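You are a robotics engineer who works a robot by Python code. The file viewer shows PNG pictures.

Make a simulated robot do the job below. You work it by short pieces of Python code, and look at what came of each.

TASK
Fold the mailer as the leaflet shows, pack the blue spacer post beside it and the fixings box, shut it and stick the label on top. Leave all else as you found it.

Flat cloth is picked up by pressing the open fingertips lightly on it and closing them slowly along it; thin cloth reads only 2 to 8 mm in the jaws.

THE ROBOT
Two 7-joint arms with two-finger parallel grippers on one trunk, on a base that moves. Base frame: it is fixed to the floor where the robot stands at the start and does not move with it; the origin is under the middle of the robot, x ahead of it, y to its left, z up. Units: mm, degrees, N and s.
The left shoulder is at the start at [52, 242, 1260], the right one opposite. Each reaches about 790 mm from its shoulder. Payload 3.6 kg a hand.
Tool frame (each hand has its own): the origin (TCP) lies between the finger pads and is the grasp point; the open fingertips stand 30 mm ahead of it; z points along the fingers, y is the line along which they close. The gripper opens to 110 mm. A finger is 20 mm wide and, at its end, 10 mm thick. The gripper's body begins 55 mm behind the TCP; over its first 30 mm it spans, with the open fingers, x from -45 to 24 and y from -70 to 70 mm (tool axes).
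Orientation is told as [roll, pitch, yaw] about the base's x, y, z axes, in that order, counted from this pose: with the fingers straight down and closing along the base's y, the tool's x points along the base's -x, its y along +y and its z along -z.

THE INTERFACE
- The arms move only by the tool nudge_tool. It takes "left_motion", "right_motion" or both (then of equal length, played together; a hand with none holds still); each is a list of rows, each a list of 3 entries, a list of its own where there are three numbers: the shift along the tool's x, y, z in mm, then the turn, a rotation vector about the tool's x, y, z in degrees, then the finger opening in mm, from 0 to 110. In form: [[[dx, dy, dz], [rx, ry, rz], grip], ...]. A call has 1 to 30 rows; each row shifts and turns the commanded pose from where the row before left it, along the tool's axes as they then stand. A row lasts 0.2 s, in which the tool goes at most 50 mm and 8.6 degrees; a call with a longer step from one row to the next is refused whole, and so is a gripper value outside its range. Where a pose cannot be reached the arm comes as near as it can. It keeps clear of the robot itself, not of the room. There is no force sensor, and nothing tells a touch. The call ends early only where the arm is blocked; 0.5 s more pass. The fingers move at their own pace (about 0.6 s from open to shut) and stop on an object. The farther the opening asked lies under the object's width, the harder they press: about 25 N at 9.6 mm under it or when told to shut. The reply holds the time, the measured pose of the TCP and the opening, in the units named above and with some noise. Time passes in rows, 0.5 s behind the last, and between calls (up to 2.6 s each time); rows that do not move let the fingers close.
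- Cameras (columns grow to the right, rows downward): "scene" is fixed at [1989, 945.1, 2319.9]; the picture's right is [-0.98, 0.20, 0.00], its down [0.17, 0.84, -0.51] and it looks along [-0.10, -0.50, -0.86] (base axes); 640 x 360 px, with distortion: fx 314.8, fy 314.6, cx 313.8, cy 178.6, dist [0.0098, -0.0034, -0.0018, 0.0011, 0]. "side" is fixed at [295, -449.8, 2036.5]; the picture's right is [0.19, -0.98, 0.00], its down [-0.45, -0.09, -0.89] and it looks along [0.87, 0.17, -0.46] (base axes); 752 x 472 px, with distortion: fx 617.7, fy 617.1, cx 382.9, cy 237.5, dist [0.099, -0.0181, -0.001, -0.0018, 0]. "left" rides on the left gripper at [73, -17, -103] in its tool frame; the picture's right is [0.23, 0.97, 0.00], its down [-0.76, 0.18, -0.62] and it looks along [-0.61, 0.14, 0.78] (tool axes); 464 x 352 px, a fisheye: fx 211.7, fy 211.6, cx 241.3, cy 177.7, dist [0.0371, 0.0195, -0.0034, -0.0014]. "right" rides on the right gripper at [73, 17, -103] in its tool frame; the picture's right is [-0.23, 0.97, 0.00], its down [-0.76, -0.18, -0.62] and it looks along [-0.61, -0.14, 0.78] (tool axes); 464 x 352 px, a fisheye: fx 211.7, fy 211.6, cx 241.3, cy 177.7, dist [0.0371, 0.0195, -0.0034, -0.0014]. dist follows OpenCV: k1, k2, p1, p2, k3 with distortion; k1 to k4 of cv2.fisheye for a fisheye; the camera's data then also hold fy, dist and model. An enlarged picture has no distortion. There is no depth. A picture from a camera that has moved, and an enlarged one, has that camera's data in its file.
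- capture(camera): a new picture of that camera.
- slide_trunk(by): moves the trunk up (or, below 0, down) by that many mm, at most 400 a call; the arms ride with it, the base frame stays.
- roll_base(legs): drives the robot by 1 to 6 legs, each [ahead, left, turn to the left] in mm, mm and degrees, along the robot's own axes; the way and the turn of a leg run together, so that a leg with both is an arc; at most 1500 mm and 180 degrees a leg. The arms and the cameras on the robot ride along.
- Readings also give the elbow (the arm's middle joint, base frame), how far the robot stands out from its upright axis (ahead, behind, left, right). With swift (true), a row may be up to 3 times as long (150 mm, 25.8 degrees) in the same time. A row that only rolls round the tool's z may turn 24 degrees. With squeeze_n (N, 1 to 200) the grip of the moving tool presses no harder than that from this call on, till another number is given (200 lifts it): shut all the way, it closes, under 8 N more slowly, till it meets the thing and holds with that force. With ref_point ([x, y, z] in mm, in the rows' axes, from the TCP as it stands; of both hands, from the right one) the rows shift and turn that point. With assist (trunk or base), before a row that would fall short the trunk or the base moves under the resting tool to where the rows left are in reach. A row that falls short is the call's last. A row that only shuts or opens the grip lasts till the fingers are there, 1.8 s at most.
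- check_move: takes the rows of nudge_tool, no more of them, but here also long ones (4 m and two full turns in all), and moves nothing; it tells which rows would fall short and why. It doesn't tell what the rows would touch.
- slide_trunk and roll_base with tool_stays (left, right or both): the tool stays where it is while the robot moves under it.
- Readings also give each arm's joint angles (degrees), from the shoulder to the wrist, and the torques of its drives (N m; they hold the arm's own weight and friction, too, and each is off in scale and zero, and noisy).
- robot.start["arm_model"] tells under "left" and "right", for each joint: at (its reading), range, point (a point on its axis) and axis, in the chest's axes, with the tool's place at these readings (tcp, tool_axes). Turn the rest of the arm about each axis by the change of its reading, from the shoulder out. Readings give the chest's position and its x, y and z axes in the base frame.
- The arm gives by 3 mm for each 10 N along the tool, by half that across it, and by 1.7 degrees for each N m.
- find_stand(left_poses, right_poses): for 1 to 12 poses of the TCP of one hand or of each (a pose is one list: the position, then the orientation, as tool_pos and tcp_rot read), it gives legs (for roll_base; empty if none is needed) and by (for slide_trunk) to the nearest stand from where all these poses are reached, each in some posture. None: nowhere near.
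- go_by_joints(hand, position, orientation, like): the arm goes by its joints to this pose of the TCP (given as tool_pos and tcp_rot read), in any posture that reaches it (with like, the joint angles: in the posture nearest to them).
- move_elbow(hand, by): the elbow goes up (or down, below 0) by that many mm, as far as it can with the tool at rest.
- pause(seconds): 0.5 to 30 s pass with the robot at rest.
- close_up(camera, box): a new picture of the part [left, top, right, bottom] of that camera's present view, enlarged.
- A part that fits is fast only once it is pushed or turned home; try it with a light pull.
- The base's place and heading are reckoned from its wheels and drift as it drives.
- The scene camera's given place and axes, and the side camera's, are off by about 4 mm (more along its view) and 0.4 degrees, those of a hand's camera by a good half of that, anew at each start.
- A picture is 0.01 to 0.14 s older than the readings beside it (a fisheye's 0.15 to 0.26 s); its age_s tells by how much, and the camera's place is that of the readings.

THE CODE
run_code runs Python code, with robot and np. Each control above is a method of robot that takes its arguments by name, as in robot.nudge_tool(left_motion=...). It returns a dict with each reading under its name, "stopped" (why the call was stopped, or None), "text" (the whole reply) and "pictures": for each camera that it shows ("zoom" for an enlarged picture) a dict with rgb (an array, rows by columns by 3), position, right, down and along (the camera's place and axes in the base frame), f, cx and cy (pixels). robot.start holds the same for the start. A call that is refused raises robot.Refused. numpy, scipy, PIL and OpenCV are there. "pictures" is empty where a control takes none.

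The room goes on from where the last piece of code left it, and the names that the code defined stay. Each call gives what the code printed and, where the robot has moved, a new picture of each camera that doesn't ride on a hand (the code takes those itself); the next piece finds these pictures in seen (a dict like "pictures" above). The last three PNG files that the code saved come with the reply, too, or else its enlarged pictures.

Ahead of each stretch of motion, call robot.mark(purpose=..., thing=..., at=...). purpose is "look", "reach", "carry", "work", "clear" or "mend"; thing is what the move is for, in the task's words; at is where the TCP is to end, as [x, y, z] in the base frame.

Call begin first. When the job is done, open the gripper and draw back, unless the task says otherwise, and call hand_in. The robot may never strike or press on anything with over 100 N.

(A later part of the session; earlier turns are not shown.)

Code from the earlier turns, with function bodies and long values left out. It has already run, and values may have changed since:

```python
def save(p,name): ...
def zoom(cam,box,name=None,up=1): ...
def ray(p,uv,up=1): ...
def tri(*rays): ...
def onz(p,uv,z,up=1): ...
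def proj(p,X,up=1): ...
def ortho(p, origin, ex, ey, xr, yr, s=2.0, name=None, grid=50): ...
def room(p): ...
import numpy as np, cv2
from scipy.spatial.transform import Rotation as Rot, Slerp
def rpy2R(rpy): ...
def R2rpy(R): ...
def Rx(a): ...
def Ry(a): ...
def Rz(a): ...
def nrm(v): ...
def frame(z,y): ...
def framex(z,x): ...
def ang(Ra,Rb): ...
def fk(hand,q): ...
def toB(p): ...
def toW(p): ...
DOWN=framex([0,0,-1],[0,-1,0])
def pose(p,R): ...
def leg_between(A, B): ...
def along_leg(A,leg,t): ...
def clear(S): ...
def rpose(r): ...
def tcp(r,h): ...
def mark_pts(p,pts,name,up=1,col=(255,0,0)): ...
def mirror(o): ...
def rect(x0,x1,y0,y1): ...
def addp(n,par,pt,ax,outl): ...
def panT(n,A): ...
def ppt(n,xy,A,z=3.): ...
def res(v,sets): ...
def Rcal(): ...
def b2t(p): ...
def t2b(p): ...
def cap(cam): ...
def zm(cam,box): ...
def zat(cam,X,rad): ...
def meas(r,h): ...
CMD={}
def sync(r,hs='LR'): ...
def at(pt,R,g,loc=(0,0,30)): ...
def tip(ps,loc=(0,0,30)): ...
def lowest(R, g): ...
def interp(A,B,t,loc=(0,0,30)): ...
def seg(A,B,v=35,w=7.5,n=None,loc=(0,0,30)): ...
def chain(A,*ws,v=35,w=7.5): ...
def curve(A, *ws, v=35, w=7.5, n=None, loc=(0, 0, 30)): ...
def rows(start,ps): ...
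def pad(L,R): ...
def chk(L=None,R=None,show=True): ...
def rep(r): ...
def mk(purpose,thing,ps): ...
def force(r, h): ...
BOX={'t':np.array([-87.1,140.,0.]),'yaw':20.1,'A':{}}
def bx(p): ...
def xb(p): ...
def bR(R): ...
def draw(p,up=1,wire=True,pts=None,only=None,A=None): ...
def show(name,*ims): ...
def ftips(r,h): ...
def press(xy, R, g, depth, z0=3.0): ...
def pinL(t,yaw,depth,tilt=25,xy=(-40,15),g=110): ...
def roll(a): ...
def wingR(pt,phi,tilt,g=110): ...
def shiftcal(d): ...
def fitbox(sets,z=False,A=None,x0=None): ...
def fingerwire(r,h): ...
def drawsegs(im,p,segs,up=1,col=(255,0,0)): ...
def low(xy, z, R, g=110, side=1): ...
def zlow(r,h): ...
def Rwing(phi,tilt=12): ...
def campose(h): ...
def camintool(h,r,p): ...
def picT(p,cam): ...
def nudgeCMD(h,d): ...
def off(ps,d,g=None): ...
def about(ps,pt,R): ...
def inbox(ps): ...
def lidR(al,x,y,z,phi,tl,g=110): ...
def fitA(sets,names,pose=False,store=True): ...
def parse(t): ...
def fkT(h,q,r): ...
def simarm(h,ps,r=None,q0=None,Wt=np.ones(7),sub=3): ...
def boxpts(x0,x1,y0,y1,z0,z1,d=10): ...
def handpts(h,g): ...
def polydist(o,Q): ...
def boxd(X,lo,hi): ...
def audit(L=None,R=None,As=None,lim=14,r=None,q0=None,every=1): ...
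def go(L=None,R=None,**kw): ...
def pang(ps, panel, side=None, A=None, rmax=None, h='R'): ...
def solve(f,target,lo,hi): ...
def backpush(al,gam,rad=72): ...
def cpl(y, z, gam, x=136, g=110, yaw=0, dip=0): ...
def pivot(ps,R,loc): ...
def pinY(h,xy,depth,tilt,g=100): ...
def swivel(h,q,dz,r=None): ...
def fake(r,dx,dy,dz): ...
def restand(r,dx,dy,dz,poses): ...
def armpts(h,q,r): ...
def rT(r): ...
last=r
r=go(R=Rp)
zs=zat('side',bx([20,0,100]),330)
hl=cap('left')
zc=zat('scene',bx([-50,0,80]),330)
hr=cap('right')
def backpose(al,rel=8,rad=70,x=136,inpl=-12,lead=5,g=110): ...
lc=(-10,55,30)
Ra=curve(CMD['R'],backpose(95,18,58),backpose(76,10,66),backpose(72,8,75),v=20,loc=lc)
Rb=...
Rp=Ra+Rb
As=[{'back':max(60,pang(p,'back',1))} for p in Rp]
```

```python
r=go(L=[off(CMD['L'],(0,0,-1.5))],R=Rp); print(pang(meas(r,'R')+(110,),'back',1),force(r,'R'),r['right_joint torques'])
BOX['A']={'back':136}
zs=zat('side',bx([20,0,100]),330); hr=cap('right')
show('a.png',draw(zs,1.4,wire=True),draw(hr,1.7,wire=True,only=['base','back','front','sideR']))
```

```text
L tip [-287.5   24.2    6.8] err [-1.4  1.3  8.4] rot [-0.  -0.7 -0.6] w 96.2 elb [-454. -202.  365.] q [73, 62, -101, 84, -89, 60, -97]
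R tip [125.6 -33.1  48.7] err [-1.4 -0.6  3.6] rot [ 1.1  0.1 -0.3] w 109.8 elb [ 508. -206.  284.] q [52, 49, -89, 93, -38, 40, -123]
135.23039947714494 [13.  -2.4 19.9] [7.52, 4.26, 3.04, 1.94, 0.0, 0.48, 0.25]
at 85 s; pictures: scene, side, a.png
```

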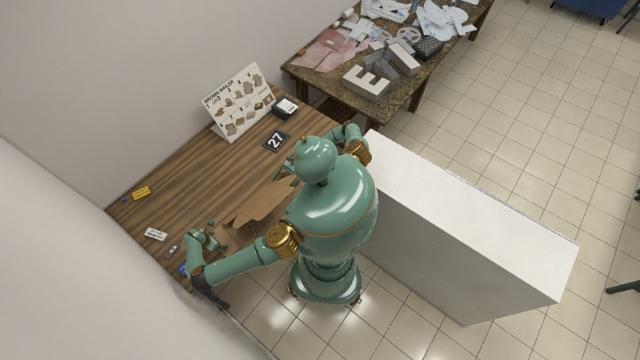

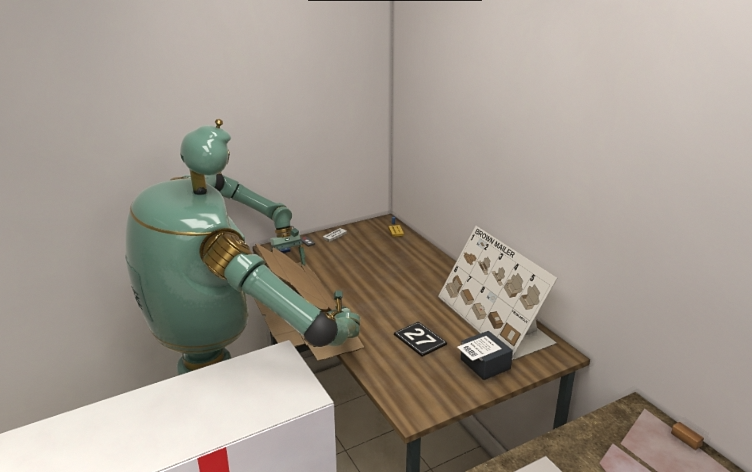

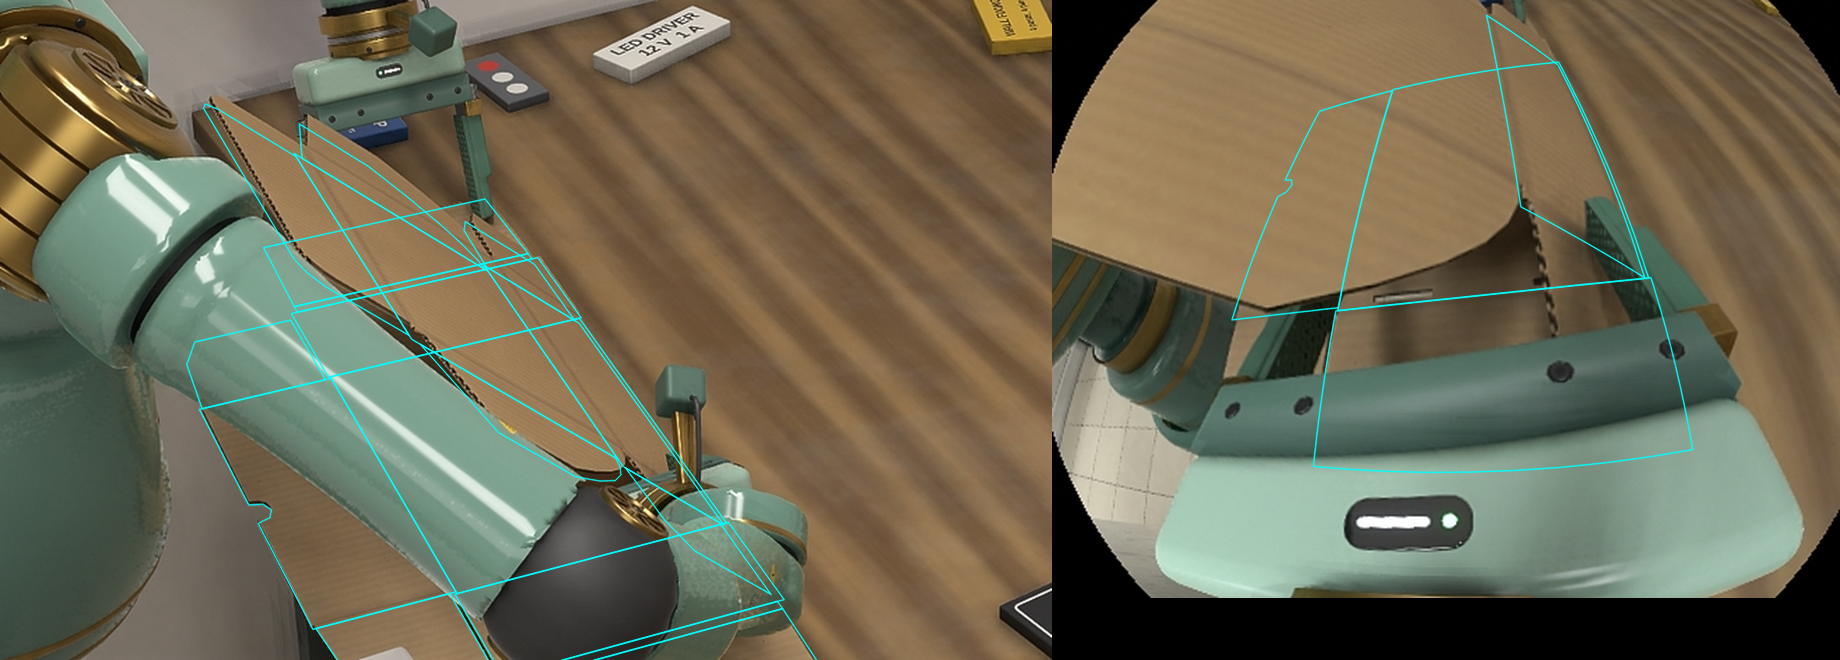

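```python
Rp=curve(CMD['R'],backpose(120,34,49,inpl=-13,lead=14),backpose(95,18,50,inpl=-15,lead=8),backpose(68,8,60,inpl=-14),v=20,loc=lc)
audit(R=Rp,As=[{'back':max(80,pang(p,'back',1))} for p in Rp],lim=15)
r=go(R=Rp); print(pang(meas(r,'R')+(110,),'back',1),force(r,'R'),r['right_joint torques'])
BOX['A']={'back':85}
zs=zat('side',bx([20,100,150]),300); hr=zm('right',[200,40,400,200])
show('a.png',draw(zs,1.5,wire=True,only=['back','lid','wingL','wingR','earBL','earBR']),draw(hr,1.3,wire=True,only=['back','lid','earBR']))
```

```text
5 rows; near: L fing-table 0@0, L fing-inL 0@0, L arm-wall 34@0, R fing-back 3@2, R fing-earBR 0@0, R body-earBR 6@2
  R q end [61, 40, -91, 70, -32, 68, -108] margin [109, 63, 56, 56, 127, 96, 48] min|j6| 47 maxdq 5 err 0.0 0.0 elb [ 467. -153.  290.]
L tip [-287.5   24.2    6.8] err [-1.4  1.3  8.4] rot [-0.  -0.7 -0.6] w 96.2 elb [-454. -201.  368.] q [73, 62, -101, 84, -89, 60, -97]
R tip [129.   39.6  94.8] err [-3.3 -0.   2.6] rot [ 0.2 -0.2  0.1] w 109.8 elb [ 467. -150.  293.] q [62, 40, -91, 71, -32, 67, -107]
69.0344381679142 [10.6  0.4 27.6] [13.46, 3.27, 6.54, 2.01, 0.77, 0.61, 0.03]
at 86 s; pictures: scene, side, a.png
```

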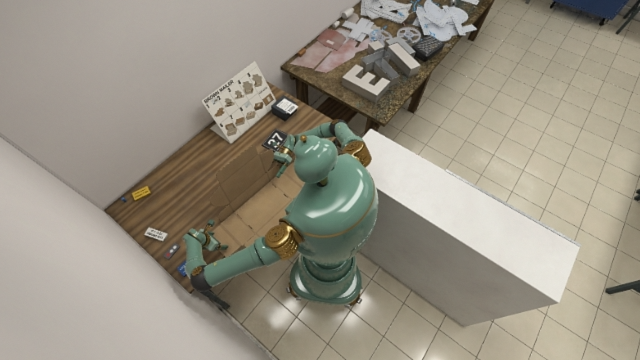

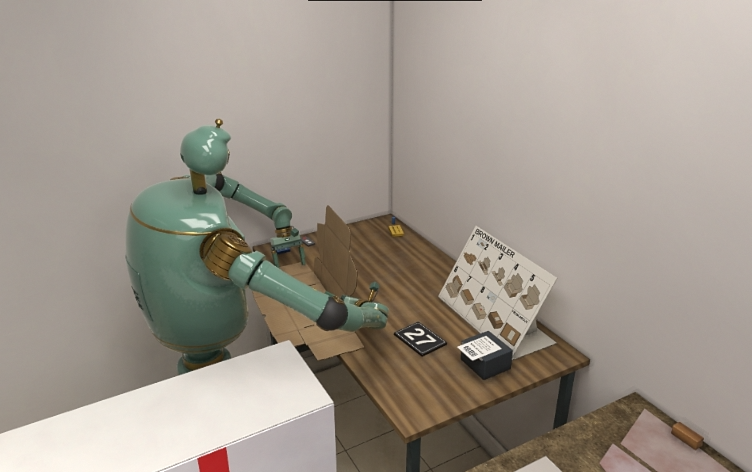

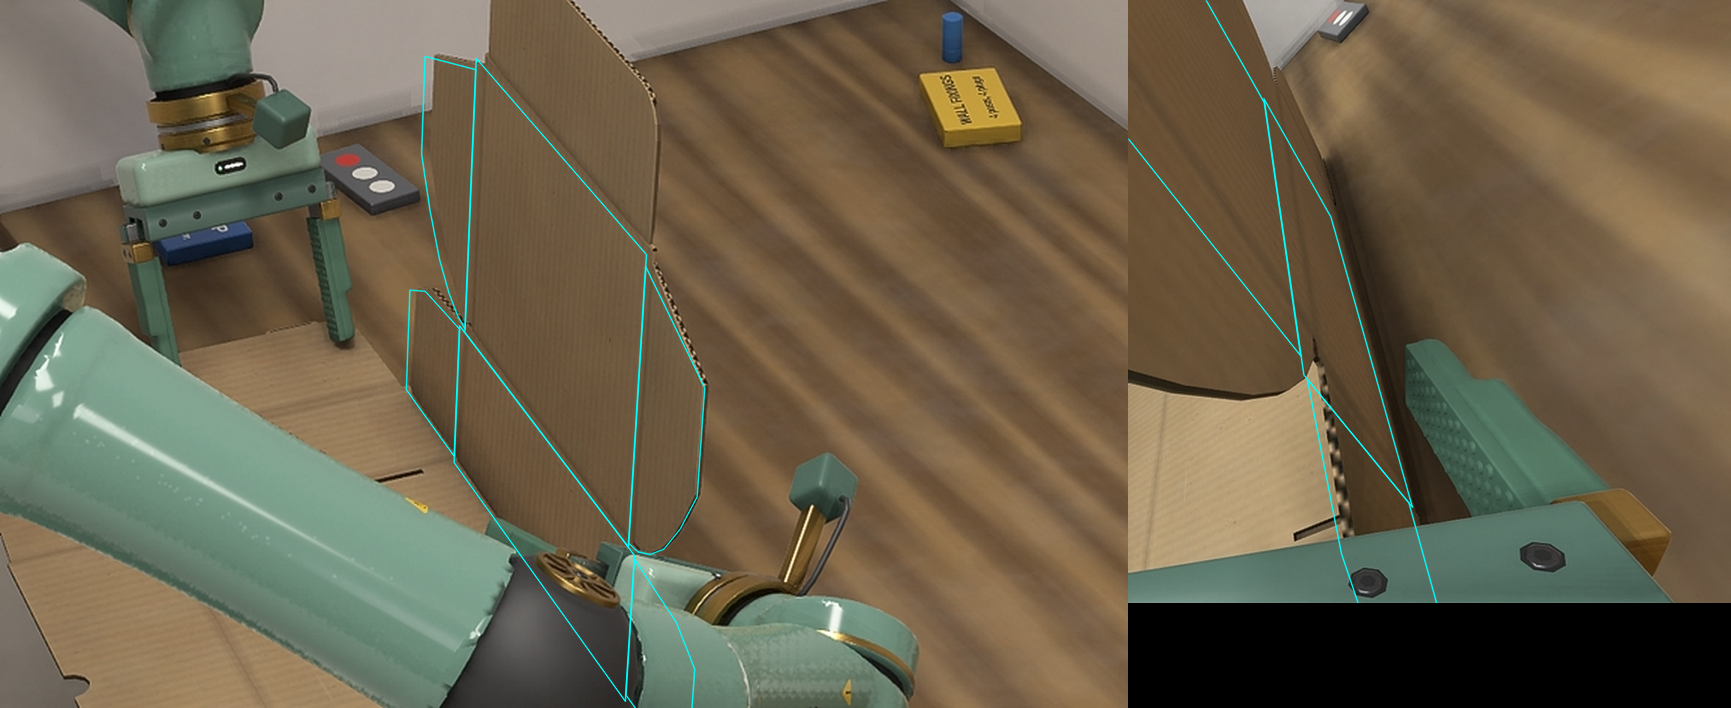

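```python
fitA([(zs,1.5,[('wingL',(-202.2,311),(435,54)),('lid',(122.5,344.7),(654,249)),('lid',(-122.5,344.7),(485,56)),('earBL',(-213.5,157),(417,290)),('lid',(-122.5,176),(469,327)),('wingR',(202.2,311),(706,383)),('base',(-127.7,64),(422,471)),('base',(-127.7,28),(377,482))])],['back','lid','wingR'],pose=True)
def pinX(h,xy,depth,g=80,tilt=0,side=0):
    return press(bx([xy[0],xy[1],0])[:2],bR(Ry(side)@Rx(tilt)@DOWN),g,depth)
C=CMD['L']
Lp=curve(C,off(C,(3,0,24)),at(bx([-170,5,45]),bR(Ry(-10)@roll(-45)),90),pinX('L',(-68,28),-22,tilt=4),v=30,w=8)+[pinX('L',(-65,30),d,tilt=4) for d in(-10,-2,3,6)]
def frontpose(th,rad,phi,g,x=100,zc=8,side=30,xl=0):
    t=np.radians(th); R=Rx(phi)@Ry(side)@roll(90)
    return inbox(at([x,-87-rad*np.cos(t),1.5+rad*np.sin(t)],R,g,(xl,-g/2,zc)))
C=CMD['R']
Rp=curve(C,off(C,bR(np.eye(3))@[60,-8,18]),inbox(at([232,20,125],Ry(68)@roll(90),105)),inbox(at([215,-90,85],Rx(10)@Ry(45)@roll(90),100)),off(frontpose(0,104,20,100),(15,0,35)),frontpose(0,97,20,100),v=32,w=8)
q=audit(L=Lp,R=Rp)
F=[frontpose(0,88,20,100),frontpose(3,85,20,100),frontpose(9,83.5,20,100),frontpose(18,83,20,100),frontpose(30,83,19,100),frontpose(43,84,17,95),frontpose(56,86,14,90),frontpose(68,88,11,82),
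   frontpose(80,68,8,74,zc=30,x=88,xl=-10),frontpose(93,68,5,66,zc=30,x=88,xl=-10),frontpose(106,66,2,58,zc=30,x=88,xl=-10),frontpose(118,64,0,52,zc=30,x=88,xl=-10),frontpose(129,62,0,48,zc=30,x=88,xl=-10),frontpose(138,60,0,46,zc=30,x=88,xl=-10)]
As=[{'front':max(0,pang(p,'front',-1,rmax=88.3))} for p in F]; print([round(a['front']) for a in As])
audit(L=[Lp[-1]],R=F,As=As,q0=q)
```

```text
fit {'back': 86.6, 'lid': -2.3, 'wingR': 2.2, 'x': -9.8, 'y': -11.2, 'yaw': -4.8} res [-0.8 -0.3  0.5  1.2  0.3 -0.3 -0.5 -1.6  0.6  1.2  0.1  1.2  4.2 -1.7 -4.4  0.1]
17 rows; near: L fing-table 0@15, L fing-base 0@15, L arm-wall 31@0, L arm-lid 0@16, L arm-tuck 2@14, L arm-wingL 8@16, R fing-base 10@15, R fing-front 8@15, R fing-earBR 5@1, R fing-chest 28@13, R body-chest 4@14, R arm-cab -38@16, R arm-chest 12@16
  L q end [86, 25, -118, 95, -128, 68, -124] margin [81, 48, 29, 39, 36, 94, 48] min|j6| 61 maxdq 4 err 0.0 0.0 elb [-303.  -74.  373.]
  R q end [-23, 11, -19, 122, -164, 67, -99] margin [43, 34, 28, 4, 0, 90, 52] min|j6| 17 maxdq 46 err 78.9 12.3 elb [ 340. -489.  159.]
[1, 9, 15, 23, 34, 45, 57, 69, 81, 94, 107, 119, 130, 139]
14 rows; near: L fing-table 0@0, L fing-base 0@0, L arm-lid 0@2, L arm-tuck 3@2, L arm-wingL 8@2, R fing-base 10@0, R fing-front 0@3, R fing-earFR 12@2, R body-chest 23@0, R arm-cab -41@3
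  L q end [86, 25, -118, 95, -128, 68, -124] margin [84, 48, 29, 49, 36, 96, 48] min|j6| 67 maxdq 0 err 0.0 0.0 elb [-303.  -74.  373.]
  R q end [65, 35, -92, 110, -132, 60, -26] margin [44, 58, 48, 3, 0, 84, 116] min|j6| 59 maxdq 79 err 114.5 19.0 elb [ 447. -133.  298.]
at 86 s; pictures: none, as the robot has not moved
```

```python
BOX['t']=np.array([-9.3,-16,0.]); BOX['yaw']=-4.8; BOX['A']={'back':84.5,'lid':-0.5,'wingR':2}
C=CMD['L']
Lp=curve(C,off(C,(3,0,24)),at(bx([-175,5,45]),bR(Rx(5)@Ry(-10)@roll(-45)),90),pinX('L',(-78,26),-22,tilt=11),v=30,w=8)+[pinX('L',(-75,28),d,tilt=11) for d in(-10,-2,3,6.5)]
def frontpose(th,rad,phi,g,x=105,zc=8,side=8,xl=0):
    t=np.radians(th); R=Rx(phi)@Ry(side)@roll(90)
    return inbox(at([x,-87-rad*np.cos(t),1.5+rad*np.sin(t)],R,g,(xl,-g/2,zc)))
C=CMD['R']
Rp=curve(C,off(C,bR(np.eye(3))@[60,-5,18]),inbox(at([235,25,110],Ry(58)@roll(90),105)),inbox(at([235,-10,70],Ry(20)@roll(90),100)),inbox(at([170,-110,35],Rx(4)@Ry(8)@roll(90),100)),off(frontpose(0,102,7,100),(5,0,26)),frontpose(0,97,8,100,zc=22),v=32,w=8)
q=audit(L=Lp,R=Rp)
K=dict(zc=30,x=103,xl=-10)
F=[frontpose(0,88,8,100,zc=22),frontpose(1,83,8,100,zc=22),frontpose(4,81,8,100,zc=22),frontpose(10,80.5,8,100,zc=21),frontpose(19,80.5,8,100,zc=19),frontpose(30,81,8,100,zc=16),frontpose(43,82,8,95,zc=13),frontpose(56,84,7,90,zc=10),frontpose(68,87,6,82),
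   frontpose(80,68,4,74,**K),frontpose(93,68,2,66,**K),frontpose(106,66,0,58,**K),frontpose(118,64,0,52,**K),frontpose(129,62,0,48,**K),frontpose(138,60,0,46,**K)]
As=[{'front':max(0,pang(p,'front',-1,rmax=88.3))} for p in F]; print([round(a['front']) for a in As])
audit(L=[Lp[-1]],R=F,As=As,q0=q)
```

```text
18 rows; near: L fing-table 0@16, L fing-base 0@16, L fing-sideL 8@16, L arm-wall 31@0, R fing-base 3@17, R fing-front 5@17, R fing-earBR 10@1, R body-chest 24@17, R arm-chest 29@17
  L q end [86, 29, -120, 103, -141, 67, -113] margin [80, 52, 27, 33, 23, 95, 58] min|j6| 61 maxdq 5 err 0.0 0.0 elb [-320.  -81.  373.]
  R q end [78, 16, -124, 124, -164, 82, 15] margin [75, 39, 23, 12, 0, 82, 61] min|j6| 38 maxdq 17 err 0.0 0.0 elb [353. -78. 328.]
[2, 14, 19, 22, 28, 37, 47, 58, 69, 82, 94, 107, 119, 130, 139]
15 rows; near: L fing-table 0@0, L fing-base 0@0, L fing-sideL 8@0, L cam-front 11@9, R fing-base 3@0, R fing-front 0@1, R fing-earFR 13@2, R body-chest 33@0
  L q end [86, 29, -120, 103, -141, 67, -113] margin [84, 52, 27, 41, 23, 97, 59] min|j6| 66 maxdq 0 err 0.0 0.0 elb [-320.  -81.  373.]
  R q end [86, 21, -112, 107, -129, 71, -14] margin [81, 40, 24, 18, 2, 83, 158] min|j6| 71 maxdq 6 err 0.0 0.0 elb [378. -70. 374.]
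at 86 s; pictures: none, as the robot has not moved
```

```python
C=CMD['R']
Rp=curve(C,off(C,bR(np.eye(3))@[60,-3,16]),inbox(at([238,27,110],Ry(58)@roll(90),108)),inbox(at([235,-10,70],Ry(20)@roll(90),108)),inbox(at([170,-110,35],Rx(4)@Ry(8)@roll(90),108)),off(frontpose(0,102,8,108),(5,0,26)),frontpose(0,96,9,108,zc=23),v=32,w=8)
audit(L=Lp,R=Rp)
mk('reach','the front wall of the mailer',Rp[-1])
r=go(L=Lp,R=Rp); print(force(r,'L'),zlow(r,'L'),xb(tip(meas(r,'R'),(0,-54,23))))
hr=cap('right'); hl=cap('left')
show('a.png',draw(hl,1.8),drawsegs(draw(hr,1.8),hr,fingerwire(r,'R'),1.8))
```

```text
18 rows; near: L fing-table 0@16, L fing-base 0@16, L fing-sideL 8@16, L arm-wall 31@0, R fing-base 7@17, R fing-front 7@17, R fing-earBR 12@2, R body-chest 27@17, R arm-chest 30@17
  L q end [86, 29, -120, 103, -141, 67, -113] margin [80, 52, 27, 33, 23, 95, 58] min|j6| 61 maxdq 5 err 0.0 0.0 elb [-320.  -81.  373.]
  R q end [80, 15, -126, 124, -163, 81, 17] margin [76, 38, 21, 12, 1, 82, 61] min|j6| 39 maxdq 16 err 0.0 0.0 elb [347. -73. 339.]
L tip [-82.8  19.1   4.9] err [-1.2  0.8  6.7] rot [ 0.2 -0.   0. ] w 79.6 elb [-321.  -78.  381.] q [87, 29, -121, 104, -140, 66, -113]
R tip [  84.4 -152.9    6.1] err [ 0.7 -0.2  3. ] rot [ 0.2 -0.3  0.2] w 109.8 elb [350. -72. 340.] q [80, 15, -125, 124, -164, 82, 17]
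[-4.3 -3.5 17.4] 3.1917860871783468 [ 106.  -183.     4.3]
at 91 s; pictures: scene, side, a.png
```

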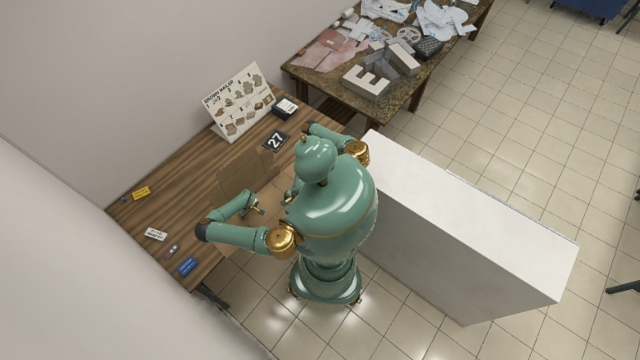

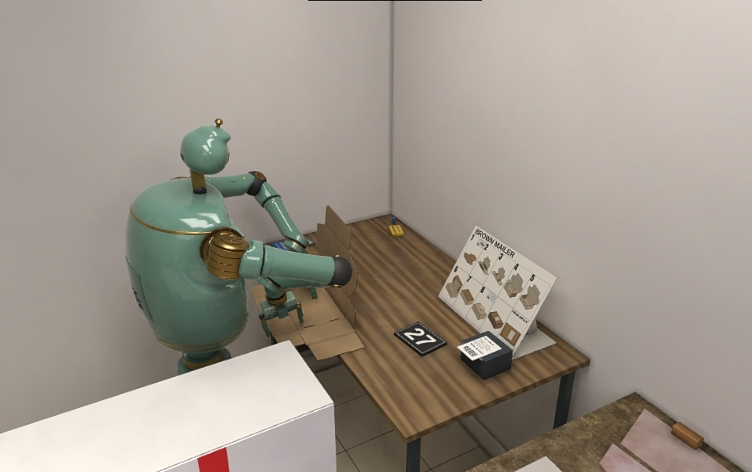

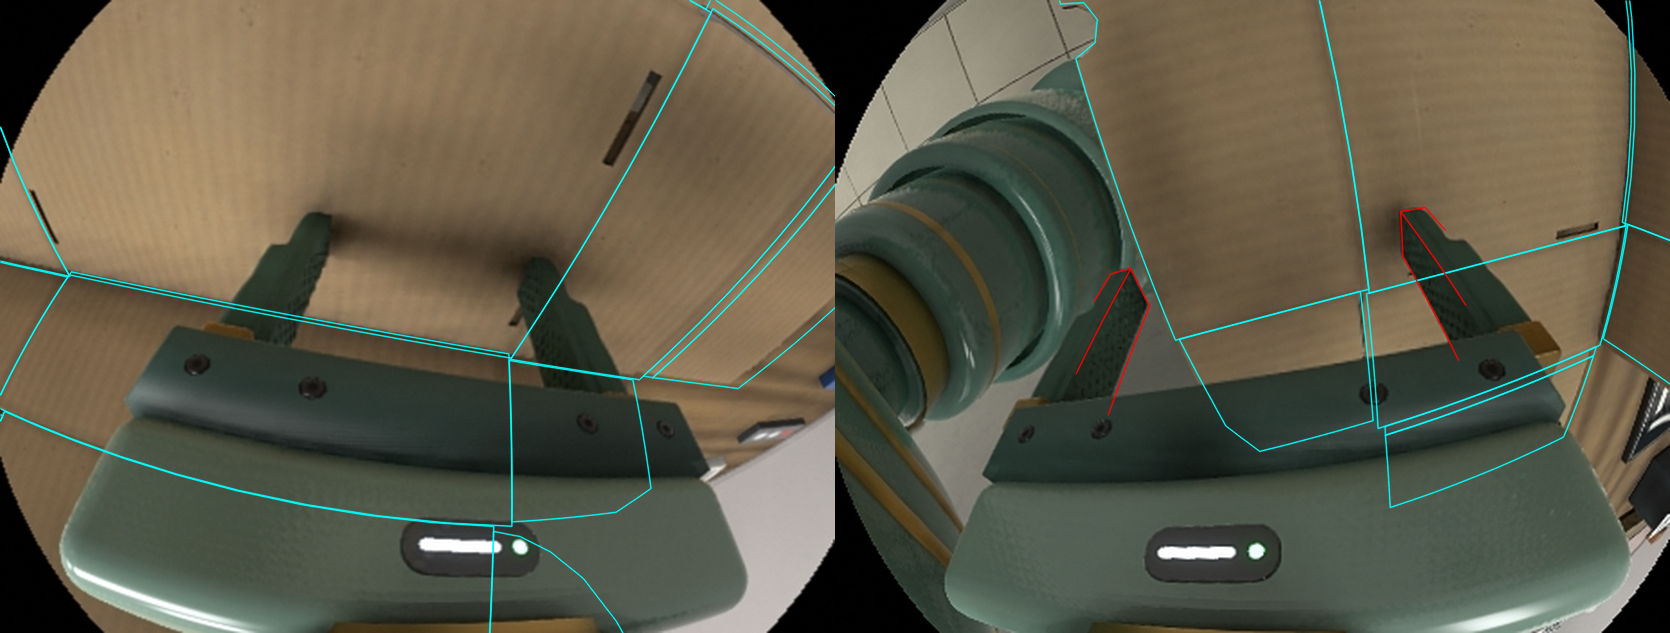

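```python
nudgeCMD('R',[0,0,2.5]); CMD['R']=(CMD['R'][0],CMD['R'][1],110.)
F=[frontpose(0,88,9,110,zc=23),frontpose(0.5,83.5,9,110,zc=23),frontpose(3,82,9,110,zc=23),frontpose(8,81.5,9,110,zc=22),frontpose(16,81,9,110,zc=20),frontpose(27,81,9,105,zc=17),frontpose(40,82,8,98,zc=14),frontpose(54,84,7,90,zc=11),frontpose(68,87,6,82),frontpose(80,70,4,74,**K)]
mk('work','the front wall of the mailer',frontpose(138,60,0,46,**K))
r=go(R=F); BOX['A']['front']=pang(meas(r,'R')+(74,),'front',-1,rmax=88.3); print(BOX['A'])
hr=cap('right'); hl=cap('left')
show('a.png',draw(hl,1.8),draw(hr,1.8))
```

```text
L tip [-81.7  20.1   4.1] err [0.  1.6 5.9] rot [ 0.6 -0.   0.3] w 79.6 elb [-321.  -78.  381.] q [87, 29, -121, 104, -141, 66, -112]
R tip [ 76.4 -88.3  72.8] err [-2.  -2.5 -1.6] rot [ 0.2 -0.3 -0.1] w 74.1 elb [373. -64. 395.] q [90, 20, -114, 120, -139, 77, 1]
{'back': 84.5, 'lid': -0.5, 'wingR': 2, 'front': np.float64(80.34804803304168)}
at 94 s; pictures: scene, side, a.png
```

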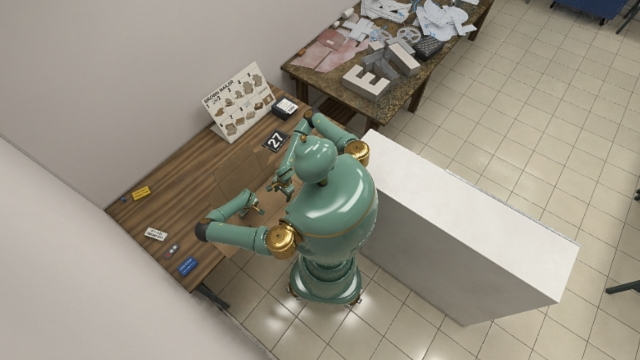

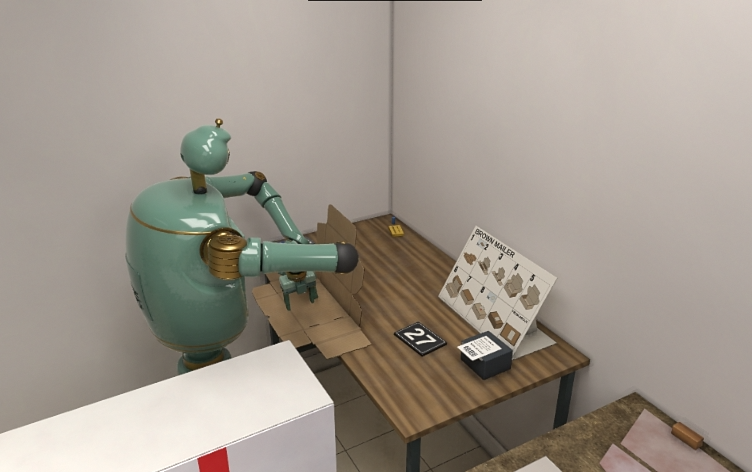

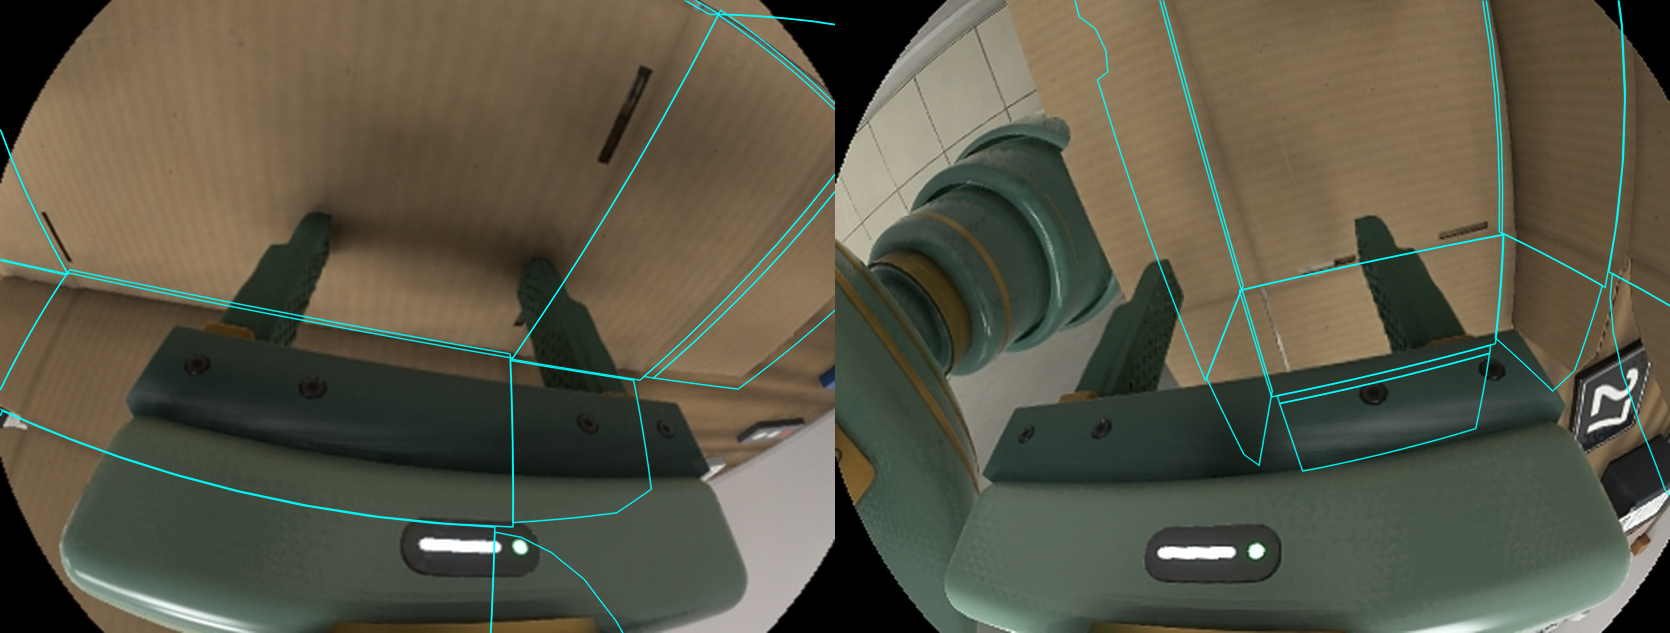

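```python
BOX['A']['front']=0
v1=fitbox([(hl,1.8,[((-127.7,-64),(646,68)),((-127.7,-28),(603,162)),((127.7,28),(44,212)),((127.7,64),(69,261))]),(hr,1.8,[((127.7,28),(1440-835,237)),((127.7,64),(1487-835,225)),((127.7,-64),(1298-835,272)),((131,-89),(1263-835,287))])])
BOX['t']=np.array([v1[0],v1[1],0]); BOX['yaw']=v1[2]
for phi,side in[(20,8),(25,20),(25,30),(30,30),(30,40),(35,45)]:
    print(phi,side)
    Rp=curve(CMD['R'],off(frontpose(0,104,phi*0.7,110,x=110,side=side*0.7),(10,0,30)),frontpose(0,92,phi,110,zc=12,x=108,side=side),v=32,w=8)
    audit(R=Rp,lim=10,every=3)
```

```text
fit [-7.3 -8.6 -2. ] res mm [ 3.8  0.4  2.8  1.8 -2.1 -0.1 -0.4  1.   0.8  0.8  2.1  1.   1.1  1.7 -0.9  2. ]
20 8
4 rows; near: L fing-table 0@0, L fing-base 0@0, L fing-sideL 7@0, R fing-front 3@3, R body-chest 29@3, R arm-chest 35@3
  R q end [99, -3, -146, 124, -163, 65, 46] margin [71, 20, 1, 14, 1, 81, 126] min|j6| 65 maxdq 17 err 13.5 4.0 elb [259. -52. 432.]
25 20
4 rows; near: L fing-table 0@0, L fing-base 0@0, L fing-sideL 7@0, R fing-front 3@3, R body-chest 21@3
  R q end [97, 12, -136, 126, -161, 61, 29] margin [72, 35, 11, 12, 3, 86, 142] min|j6| 61 maxdq 19 err 43.1 13.2 elb [337. -55. 422.]
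25 30
5 rows; near: L fing-table 0@0, L fing-base 0@0, L fing-sideL 7@0, R fing-front 3@4, R body-chest 17@3
  R q end [-44, 141, 19, 144, -149, 19, 24] margin [22, 0, 28, 0, 0, 70, 127] min|j6| 15 maxdq 114 err 291.0 22.5 elb [ 478. -155.  580.]
30 30
5 rows; near: L fing-table 0@0, L fing-base 0@0, L fing-sideL 7@0, R fing-front 2@4, R body-chest 11@3
  R q end [60, 46, -95, 125, -151, 54, -28] margin [83, 46, 27, 15, 9, 88, 135] min|j6| 53 maxdq 46 err 68.4 21.9 elb [ 496. -177.  299.]
30 40
6 rows; near: L fing-table 0@0, L fing-base 0@0, L fing-sideL 7@0, R fing-front 2@5, R body-chest 15@3, R arm-cab -35@5, R arm-chest 14@5
  R q end [-23, 37, -36, 130, -161, 45, -71] margin [35, 44, 21, 5, 0, 90, 86] min|j6| 44 maxdq 69 err 76.1 22.2 elb [ 462. -472.  203.]
35 45
7 rows; near: L fing-table 0@0, L fing-base 0@0, L fing-sideL 7@0, R fing-front 2@6, R fing-earFR 9@6, R body-chest 13@3, R cam-chest 23@6, R arm-cab -11@6, R arm-chest 32@6
  R q end [59, 44, -123, 126, -20, -49, -128] margin [73, 31, 12, 10, 2, 90, 44] min|j6| 20 maxdq 169 err 351.3 62.1 elb [ 489. -184.  281.]
at 94 s; pictures: none, as the robot has not moved
```

```python
for dy in(-110,-150):
  f,q=restand(last,0,dy,0,{'L':CMD['L'],'R':CMD['R']})
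  for phi,side in[(26,5),(32,5)]:
    print(dy,phi,side)
    Rp=curve(CMD['R'],off(frontpose(0,106,phi*0.7,110,x=100,side=side),(0,0,26)),frontpose(0,95,phi,110,zc=10,x=100,side=side),v=32,w=8)
    audit(L=[CMD['L']],R=Rp,lim=10,every=3,r=f,q0=q)
```

```text
-110 26 5
4 rows; near: L fing-table 0@0, L fing-base 0@0, L fing-sideL 7@0, R fing-front 5@3
  L q end [85, 20, -116, 74, -121, 61, -137] margin [85, 43, 31, 70, 43, 103, 35] min|j6| 60 maxdq 0 err 0.0 0.0 elb [-276. -177.  368.]
  R q end [97, 2, -140, 112, -162, 68, 31] margin [73, 25, 7, 31, 2, 87, 141] min|j6| 67 maxdq 25 err 0.0 0.0 elb [ 283. -161.  419.]
-110 32 5
4 rows; near: L fing-table 0@0, L fing-base 0@0, L fing-sideL 7@0, R fing-front 5@3
  L q end [85, 20, -116, 74, -121, 61, -137] margin [85, 43, 31, 70, 43, 103, 35] min|j6| 60 maxdq 0 err 0.0 0.0 elb [-276. -177.  368.]
  R q end [98, -2, -140, 112, -163, 73, 32] margin [72, 21, 7, 29, 1, 88, 140] min|j6| 71 maxdq 15 err 10.7 3.1 elb [ 263. -162.  426.]
-150 26 5
4 rows; near: L fing-table 0@0, L fing-base 0@0, L fing-sideL 7@0, R fing-front 5@3
  L q end [83, 15, -114, 60, -114, 61, -148] margin [87, 38, 33, 58, 50, 103, 24] min|j6| 60 maxdq 0 err 0.0 0.0 elb [-249. -213.  358.]
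  R q end [91, 10, -131, 105, -160, 69, 14] margin [79, 33, 16, 38, 4, 92, 155] min|j6| 68 maxdq 14 err 0.0 0.0 elb [ 323. -206.  390.]
-150 32 5
4 rows; near: L fing-table 0@0, L fing-base 0@0, L fing-sideL 7@0, R fing-front 5@3
  L q end [83, 15, -114, 60, -114, 61, -148] margin [87, 38, 33, 58, 50, 103, 24] min|j6| 60 maxdq 0 err 0.0 0.0 elb [-249. -213.  358.]
  R q end [98, 0, -141, 106, -161, 67, 30] margin [72, 23, 6, 36, 3, 89, 142] min|j6| 66 maxdq 24 err 5.5 1.7 elb [ 274. -201.  428.]
at 94 s; pictures: none, as the robot has not moved
```

```python
mk('mend','the front wall of the mailer',frontpose(0,97,25,110,zc=10,x=95,side=5))
r=robot.roll_base(legs=[[-135,0,0]],tool_stays='left'); last=r; print(r['stopped'],rT(r))
gR=CMD['R'][2]; sync(r,'R'); rep(r); print(force(r,'L'))
Rp=curve(CMD['R'],off(frontpose(0,108,18,110,x=95,side=5),(0,0,22)),frontpose(0,98,25,110,zc=10,x=95,side=5),v=28,w=7)
audit(R=Rp,lim=10); chk(R=Rp)
```

```text
None (np.float64(44.36995923687391), np.float64(-554.0172877569408), 89.30000000000001)
L tip [-81.1  20.2   4.4] err [0.5 1.7 6.2] rot [ 0.5 -0.1  0.1] w 79.6 elb [-265. -200.  370.] q [85, 18, -115, 67, -117, 61, -143]
R tip [  75.6 -224.6   71.6] err [0. 0. 0.] rot [0. 0. 0.] w 74.1 elb [ 371. -201.  396.] q [90, 20, -114, 120, -139, 77, 1]
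[ -5.  -11.5  20.9]
5 rows; near: L fing-table 0@0, L fing-base 0@0, L fing-sideL 7@0, R fing-front 8@4
  R q end [89, 10, -130, 107, -161, 71, 14] margin [81, 33, 17, 28, 3, 89, 158] min|j6| 71 maxdq 11 err 0.0 0.0 elb [ 322. -194.  384.]
check(5 rows): every row is in reach
at 97 s; pictures: scene, side
```

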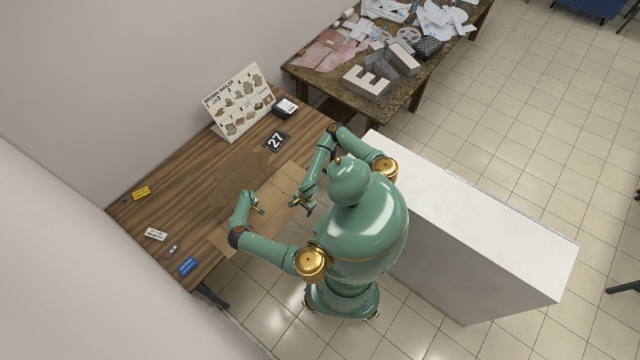

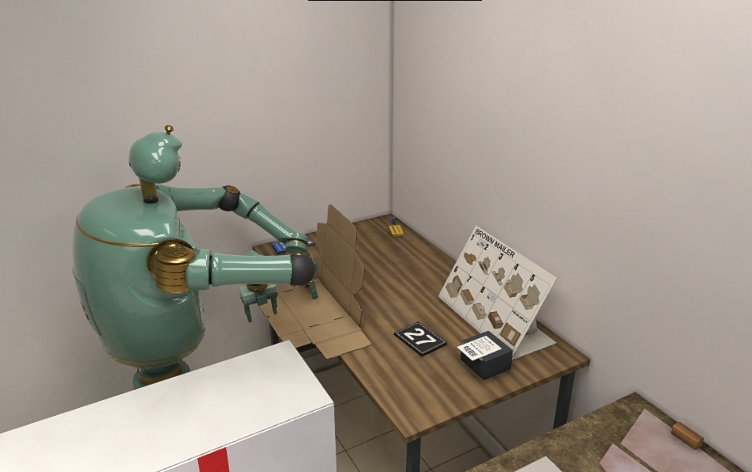

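```python
F=[frontpose(th_,rad,phi,110,zc=zc_,x=95,side=5) for th_,rad,phi,zc_ in[(0,89,25,10),(1,84.5,25,10),(4,82.5,25,10),(10,82,25,10),(18,82,25,10),(27,83,24,9),(36,84,22,8)]]
audit(R=Rp+F,lim=10,every=4)
mk('work','the front wall of the mailer',F[-1])
r=go(L=[off(CMD['L'],(0,-0.5,-2))],R=Rp+F); BOX['A']['front']=36
hr=cap('right'); hl=cap('left')
show('a.png',draw(hl,1.8),draw(hr,1.8))
```

```text
12 rows; near: L fing-table 0@0, L fing-base 0@0, L fing-sideL 7@0, R fing-front 0@8
  R q end [96, 13, -126, 106, -147, 67, 4] margin [74, 33, 17, 28, 3, 89, 158] min|j6| 67 maxdq 11 err 0.0 0.0 elb [ 336. -191.  420.]
L tip [-81.7  22.9   7.6] err [-0.1  4.7 11.3] rot [ 1.  -0.3  0.3] w 79.6 elb [-266. -196.  366.] q [85, 18, -115, 68, -117, 60, -142]
R tip [  83.4 -109.7   51. ] err [ 1.1 -2.  -0.2] rot [-0.2 -0.1  0.6] w 109.9 elb [ 351. -194.  401.] q [92, 15, -121, 106, -151, 72, -1]
at 100 s; pictures: scene, side, a.png
```

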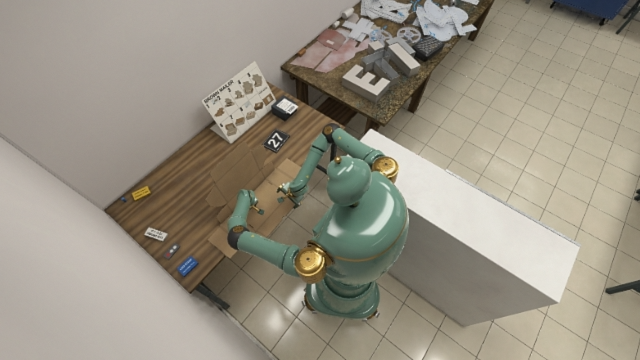

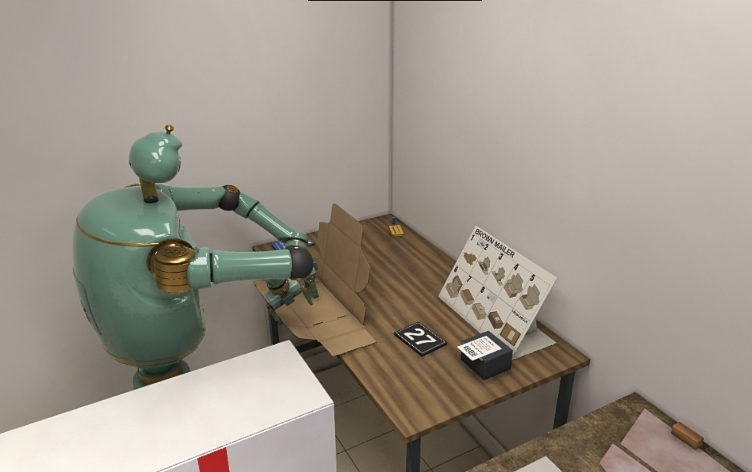

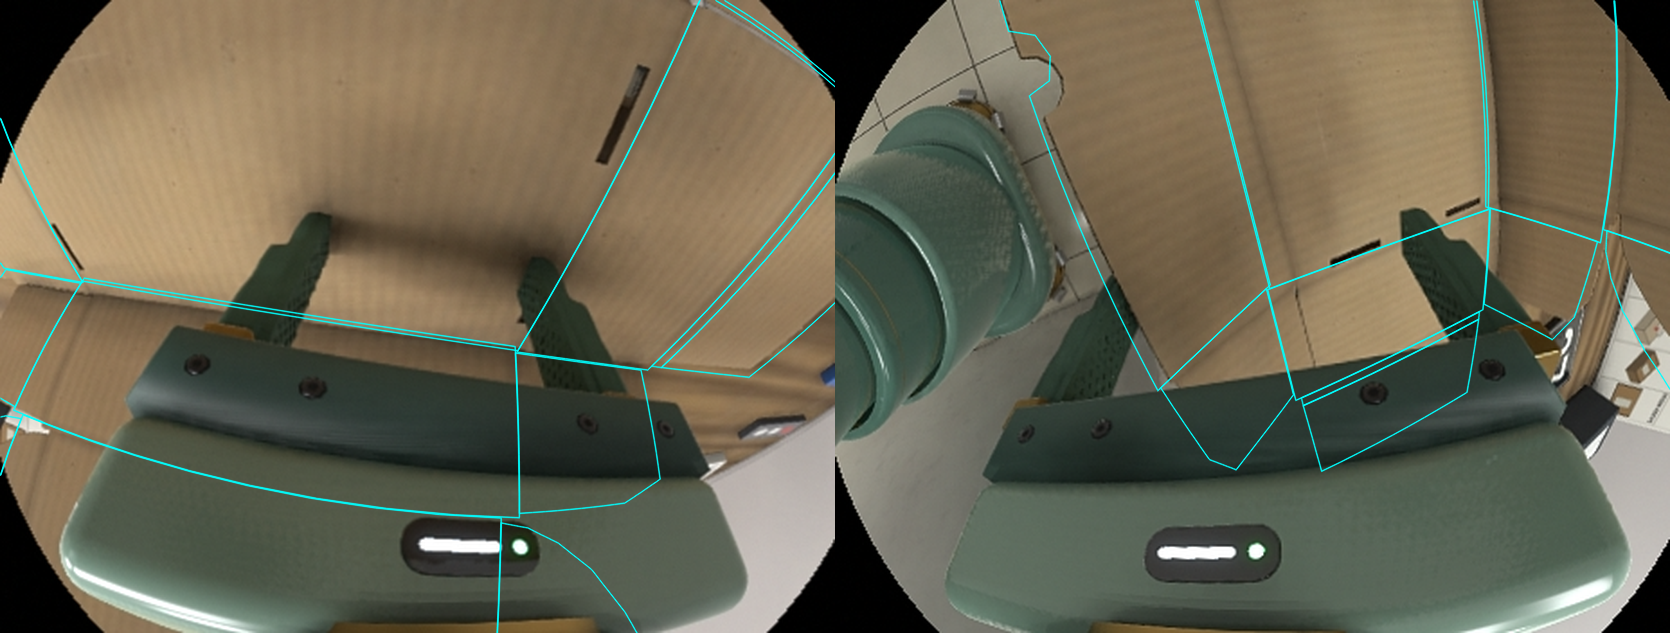

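```python
BOX['t']=np.array([-7,-3,0.]); BOX['yaw']=-1.0
K=dict(zc=30,x=95,xl=-10,side=5)
F=[frontpose(46,85,19,102,zc=8,x=95,side=5),frontpose(57,86,16,94,zc=8,x=95,side=5),frontpose(68,88,12,86,zc=9,x=95,side=5),frontpose(79,72,8,78,**K),frontpose(90,72,4,70,**K)]
audit(R=F,As=[{'front':pang(p,'front',-1,rmax=88.3)} for p in F],lim=10)
r=go(R=F); BOX['A']['front']=pang(meas(r,'R')+(70,),'front',-1,rmax=88.3); print(BOX['A'],force(r,'L'),force(r,'R'))
hr=cap('right'); hl=cap('left')
show('a.png',draw(hl,1.8),draw(hr,1.8))
zc=zat('scene',bx([0,0,60]),330); show('b.png',draw(zc,2,wire=False))
```

```text
5 rows; near: L fing-table 0@0, L fing-base 0@0, L fing-sideL 7@0, L cam-front 9@3, R fing-front 0@1
  R q end [93, 13, -113, 82, -112, 70, -38] margin [76, 36, 28, 41, 21, 94, 134] min|j6| 67 maxdq 8 err 0.0 0.0 elb [ 332. -191.  413.]
L tip [-82.4  21.3   5. ] err [-0.7  3.3  8.8] rot [ 0.7 -0.1 -0. ] w 80.1 elb [-264. -196.  365.] q [85, 18, -115, 67, -117, 60, -142]
R tip [ 76.5 -56.4  77.1] err [-0.6  0.2  0.3] rot [-0.  -0.1 -0. ] w 69.5 elb [ 333. -189.  412.] q [93, 12, -113, 82, -112, 71, -37]
{'back': 84.5, 'lid': -0.5, 'wingR': 2, 'front': np.float64(91.34654631116179)} [-4.5 -9.5 31.8] [ 4.9 -3.7 38.2]
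at 102 s; pictures: scene, side, a.png, b.png
```

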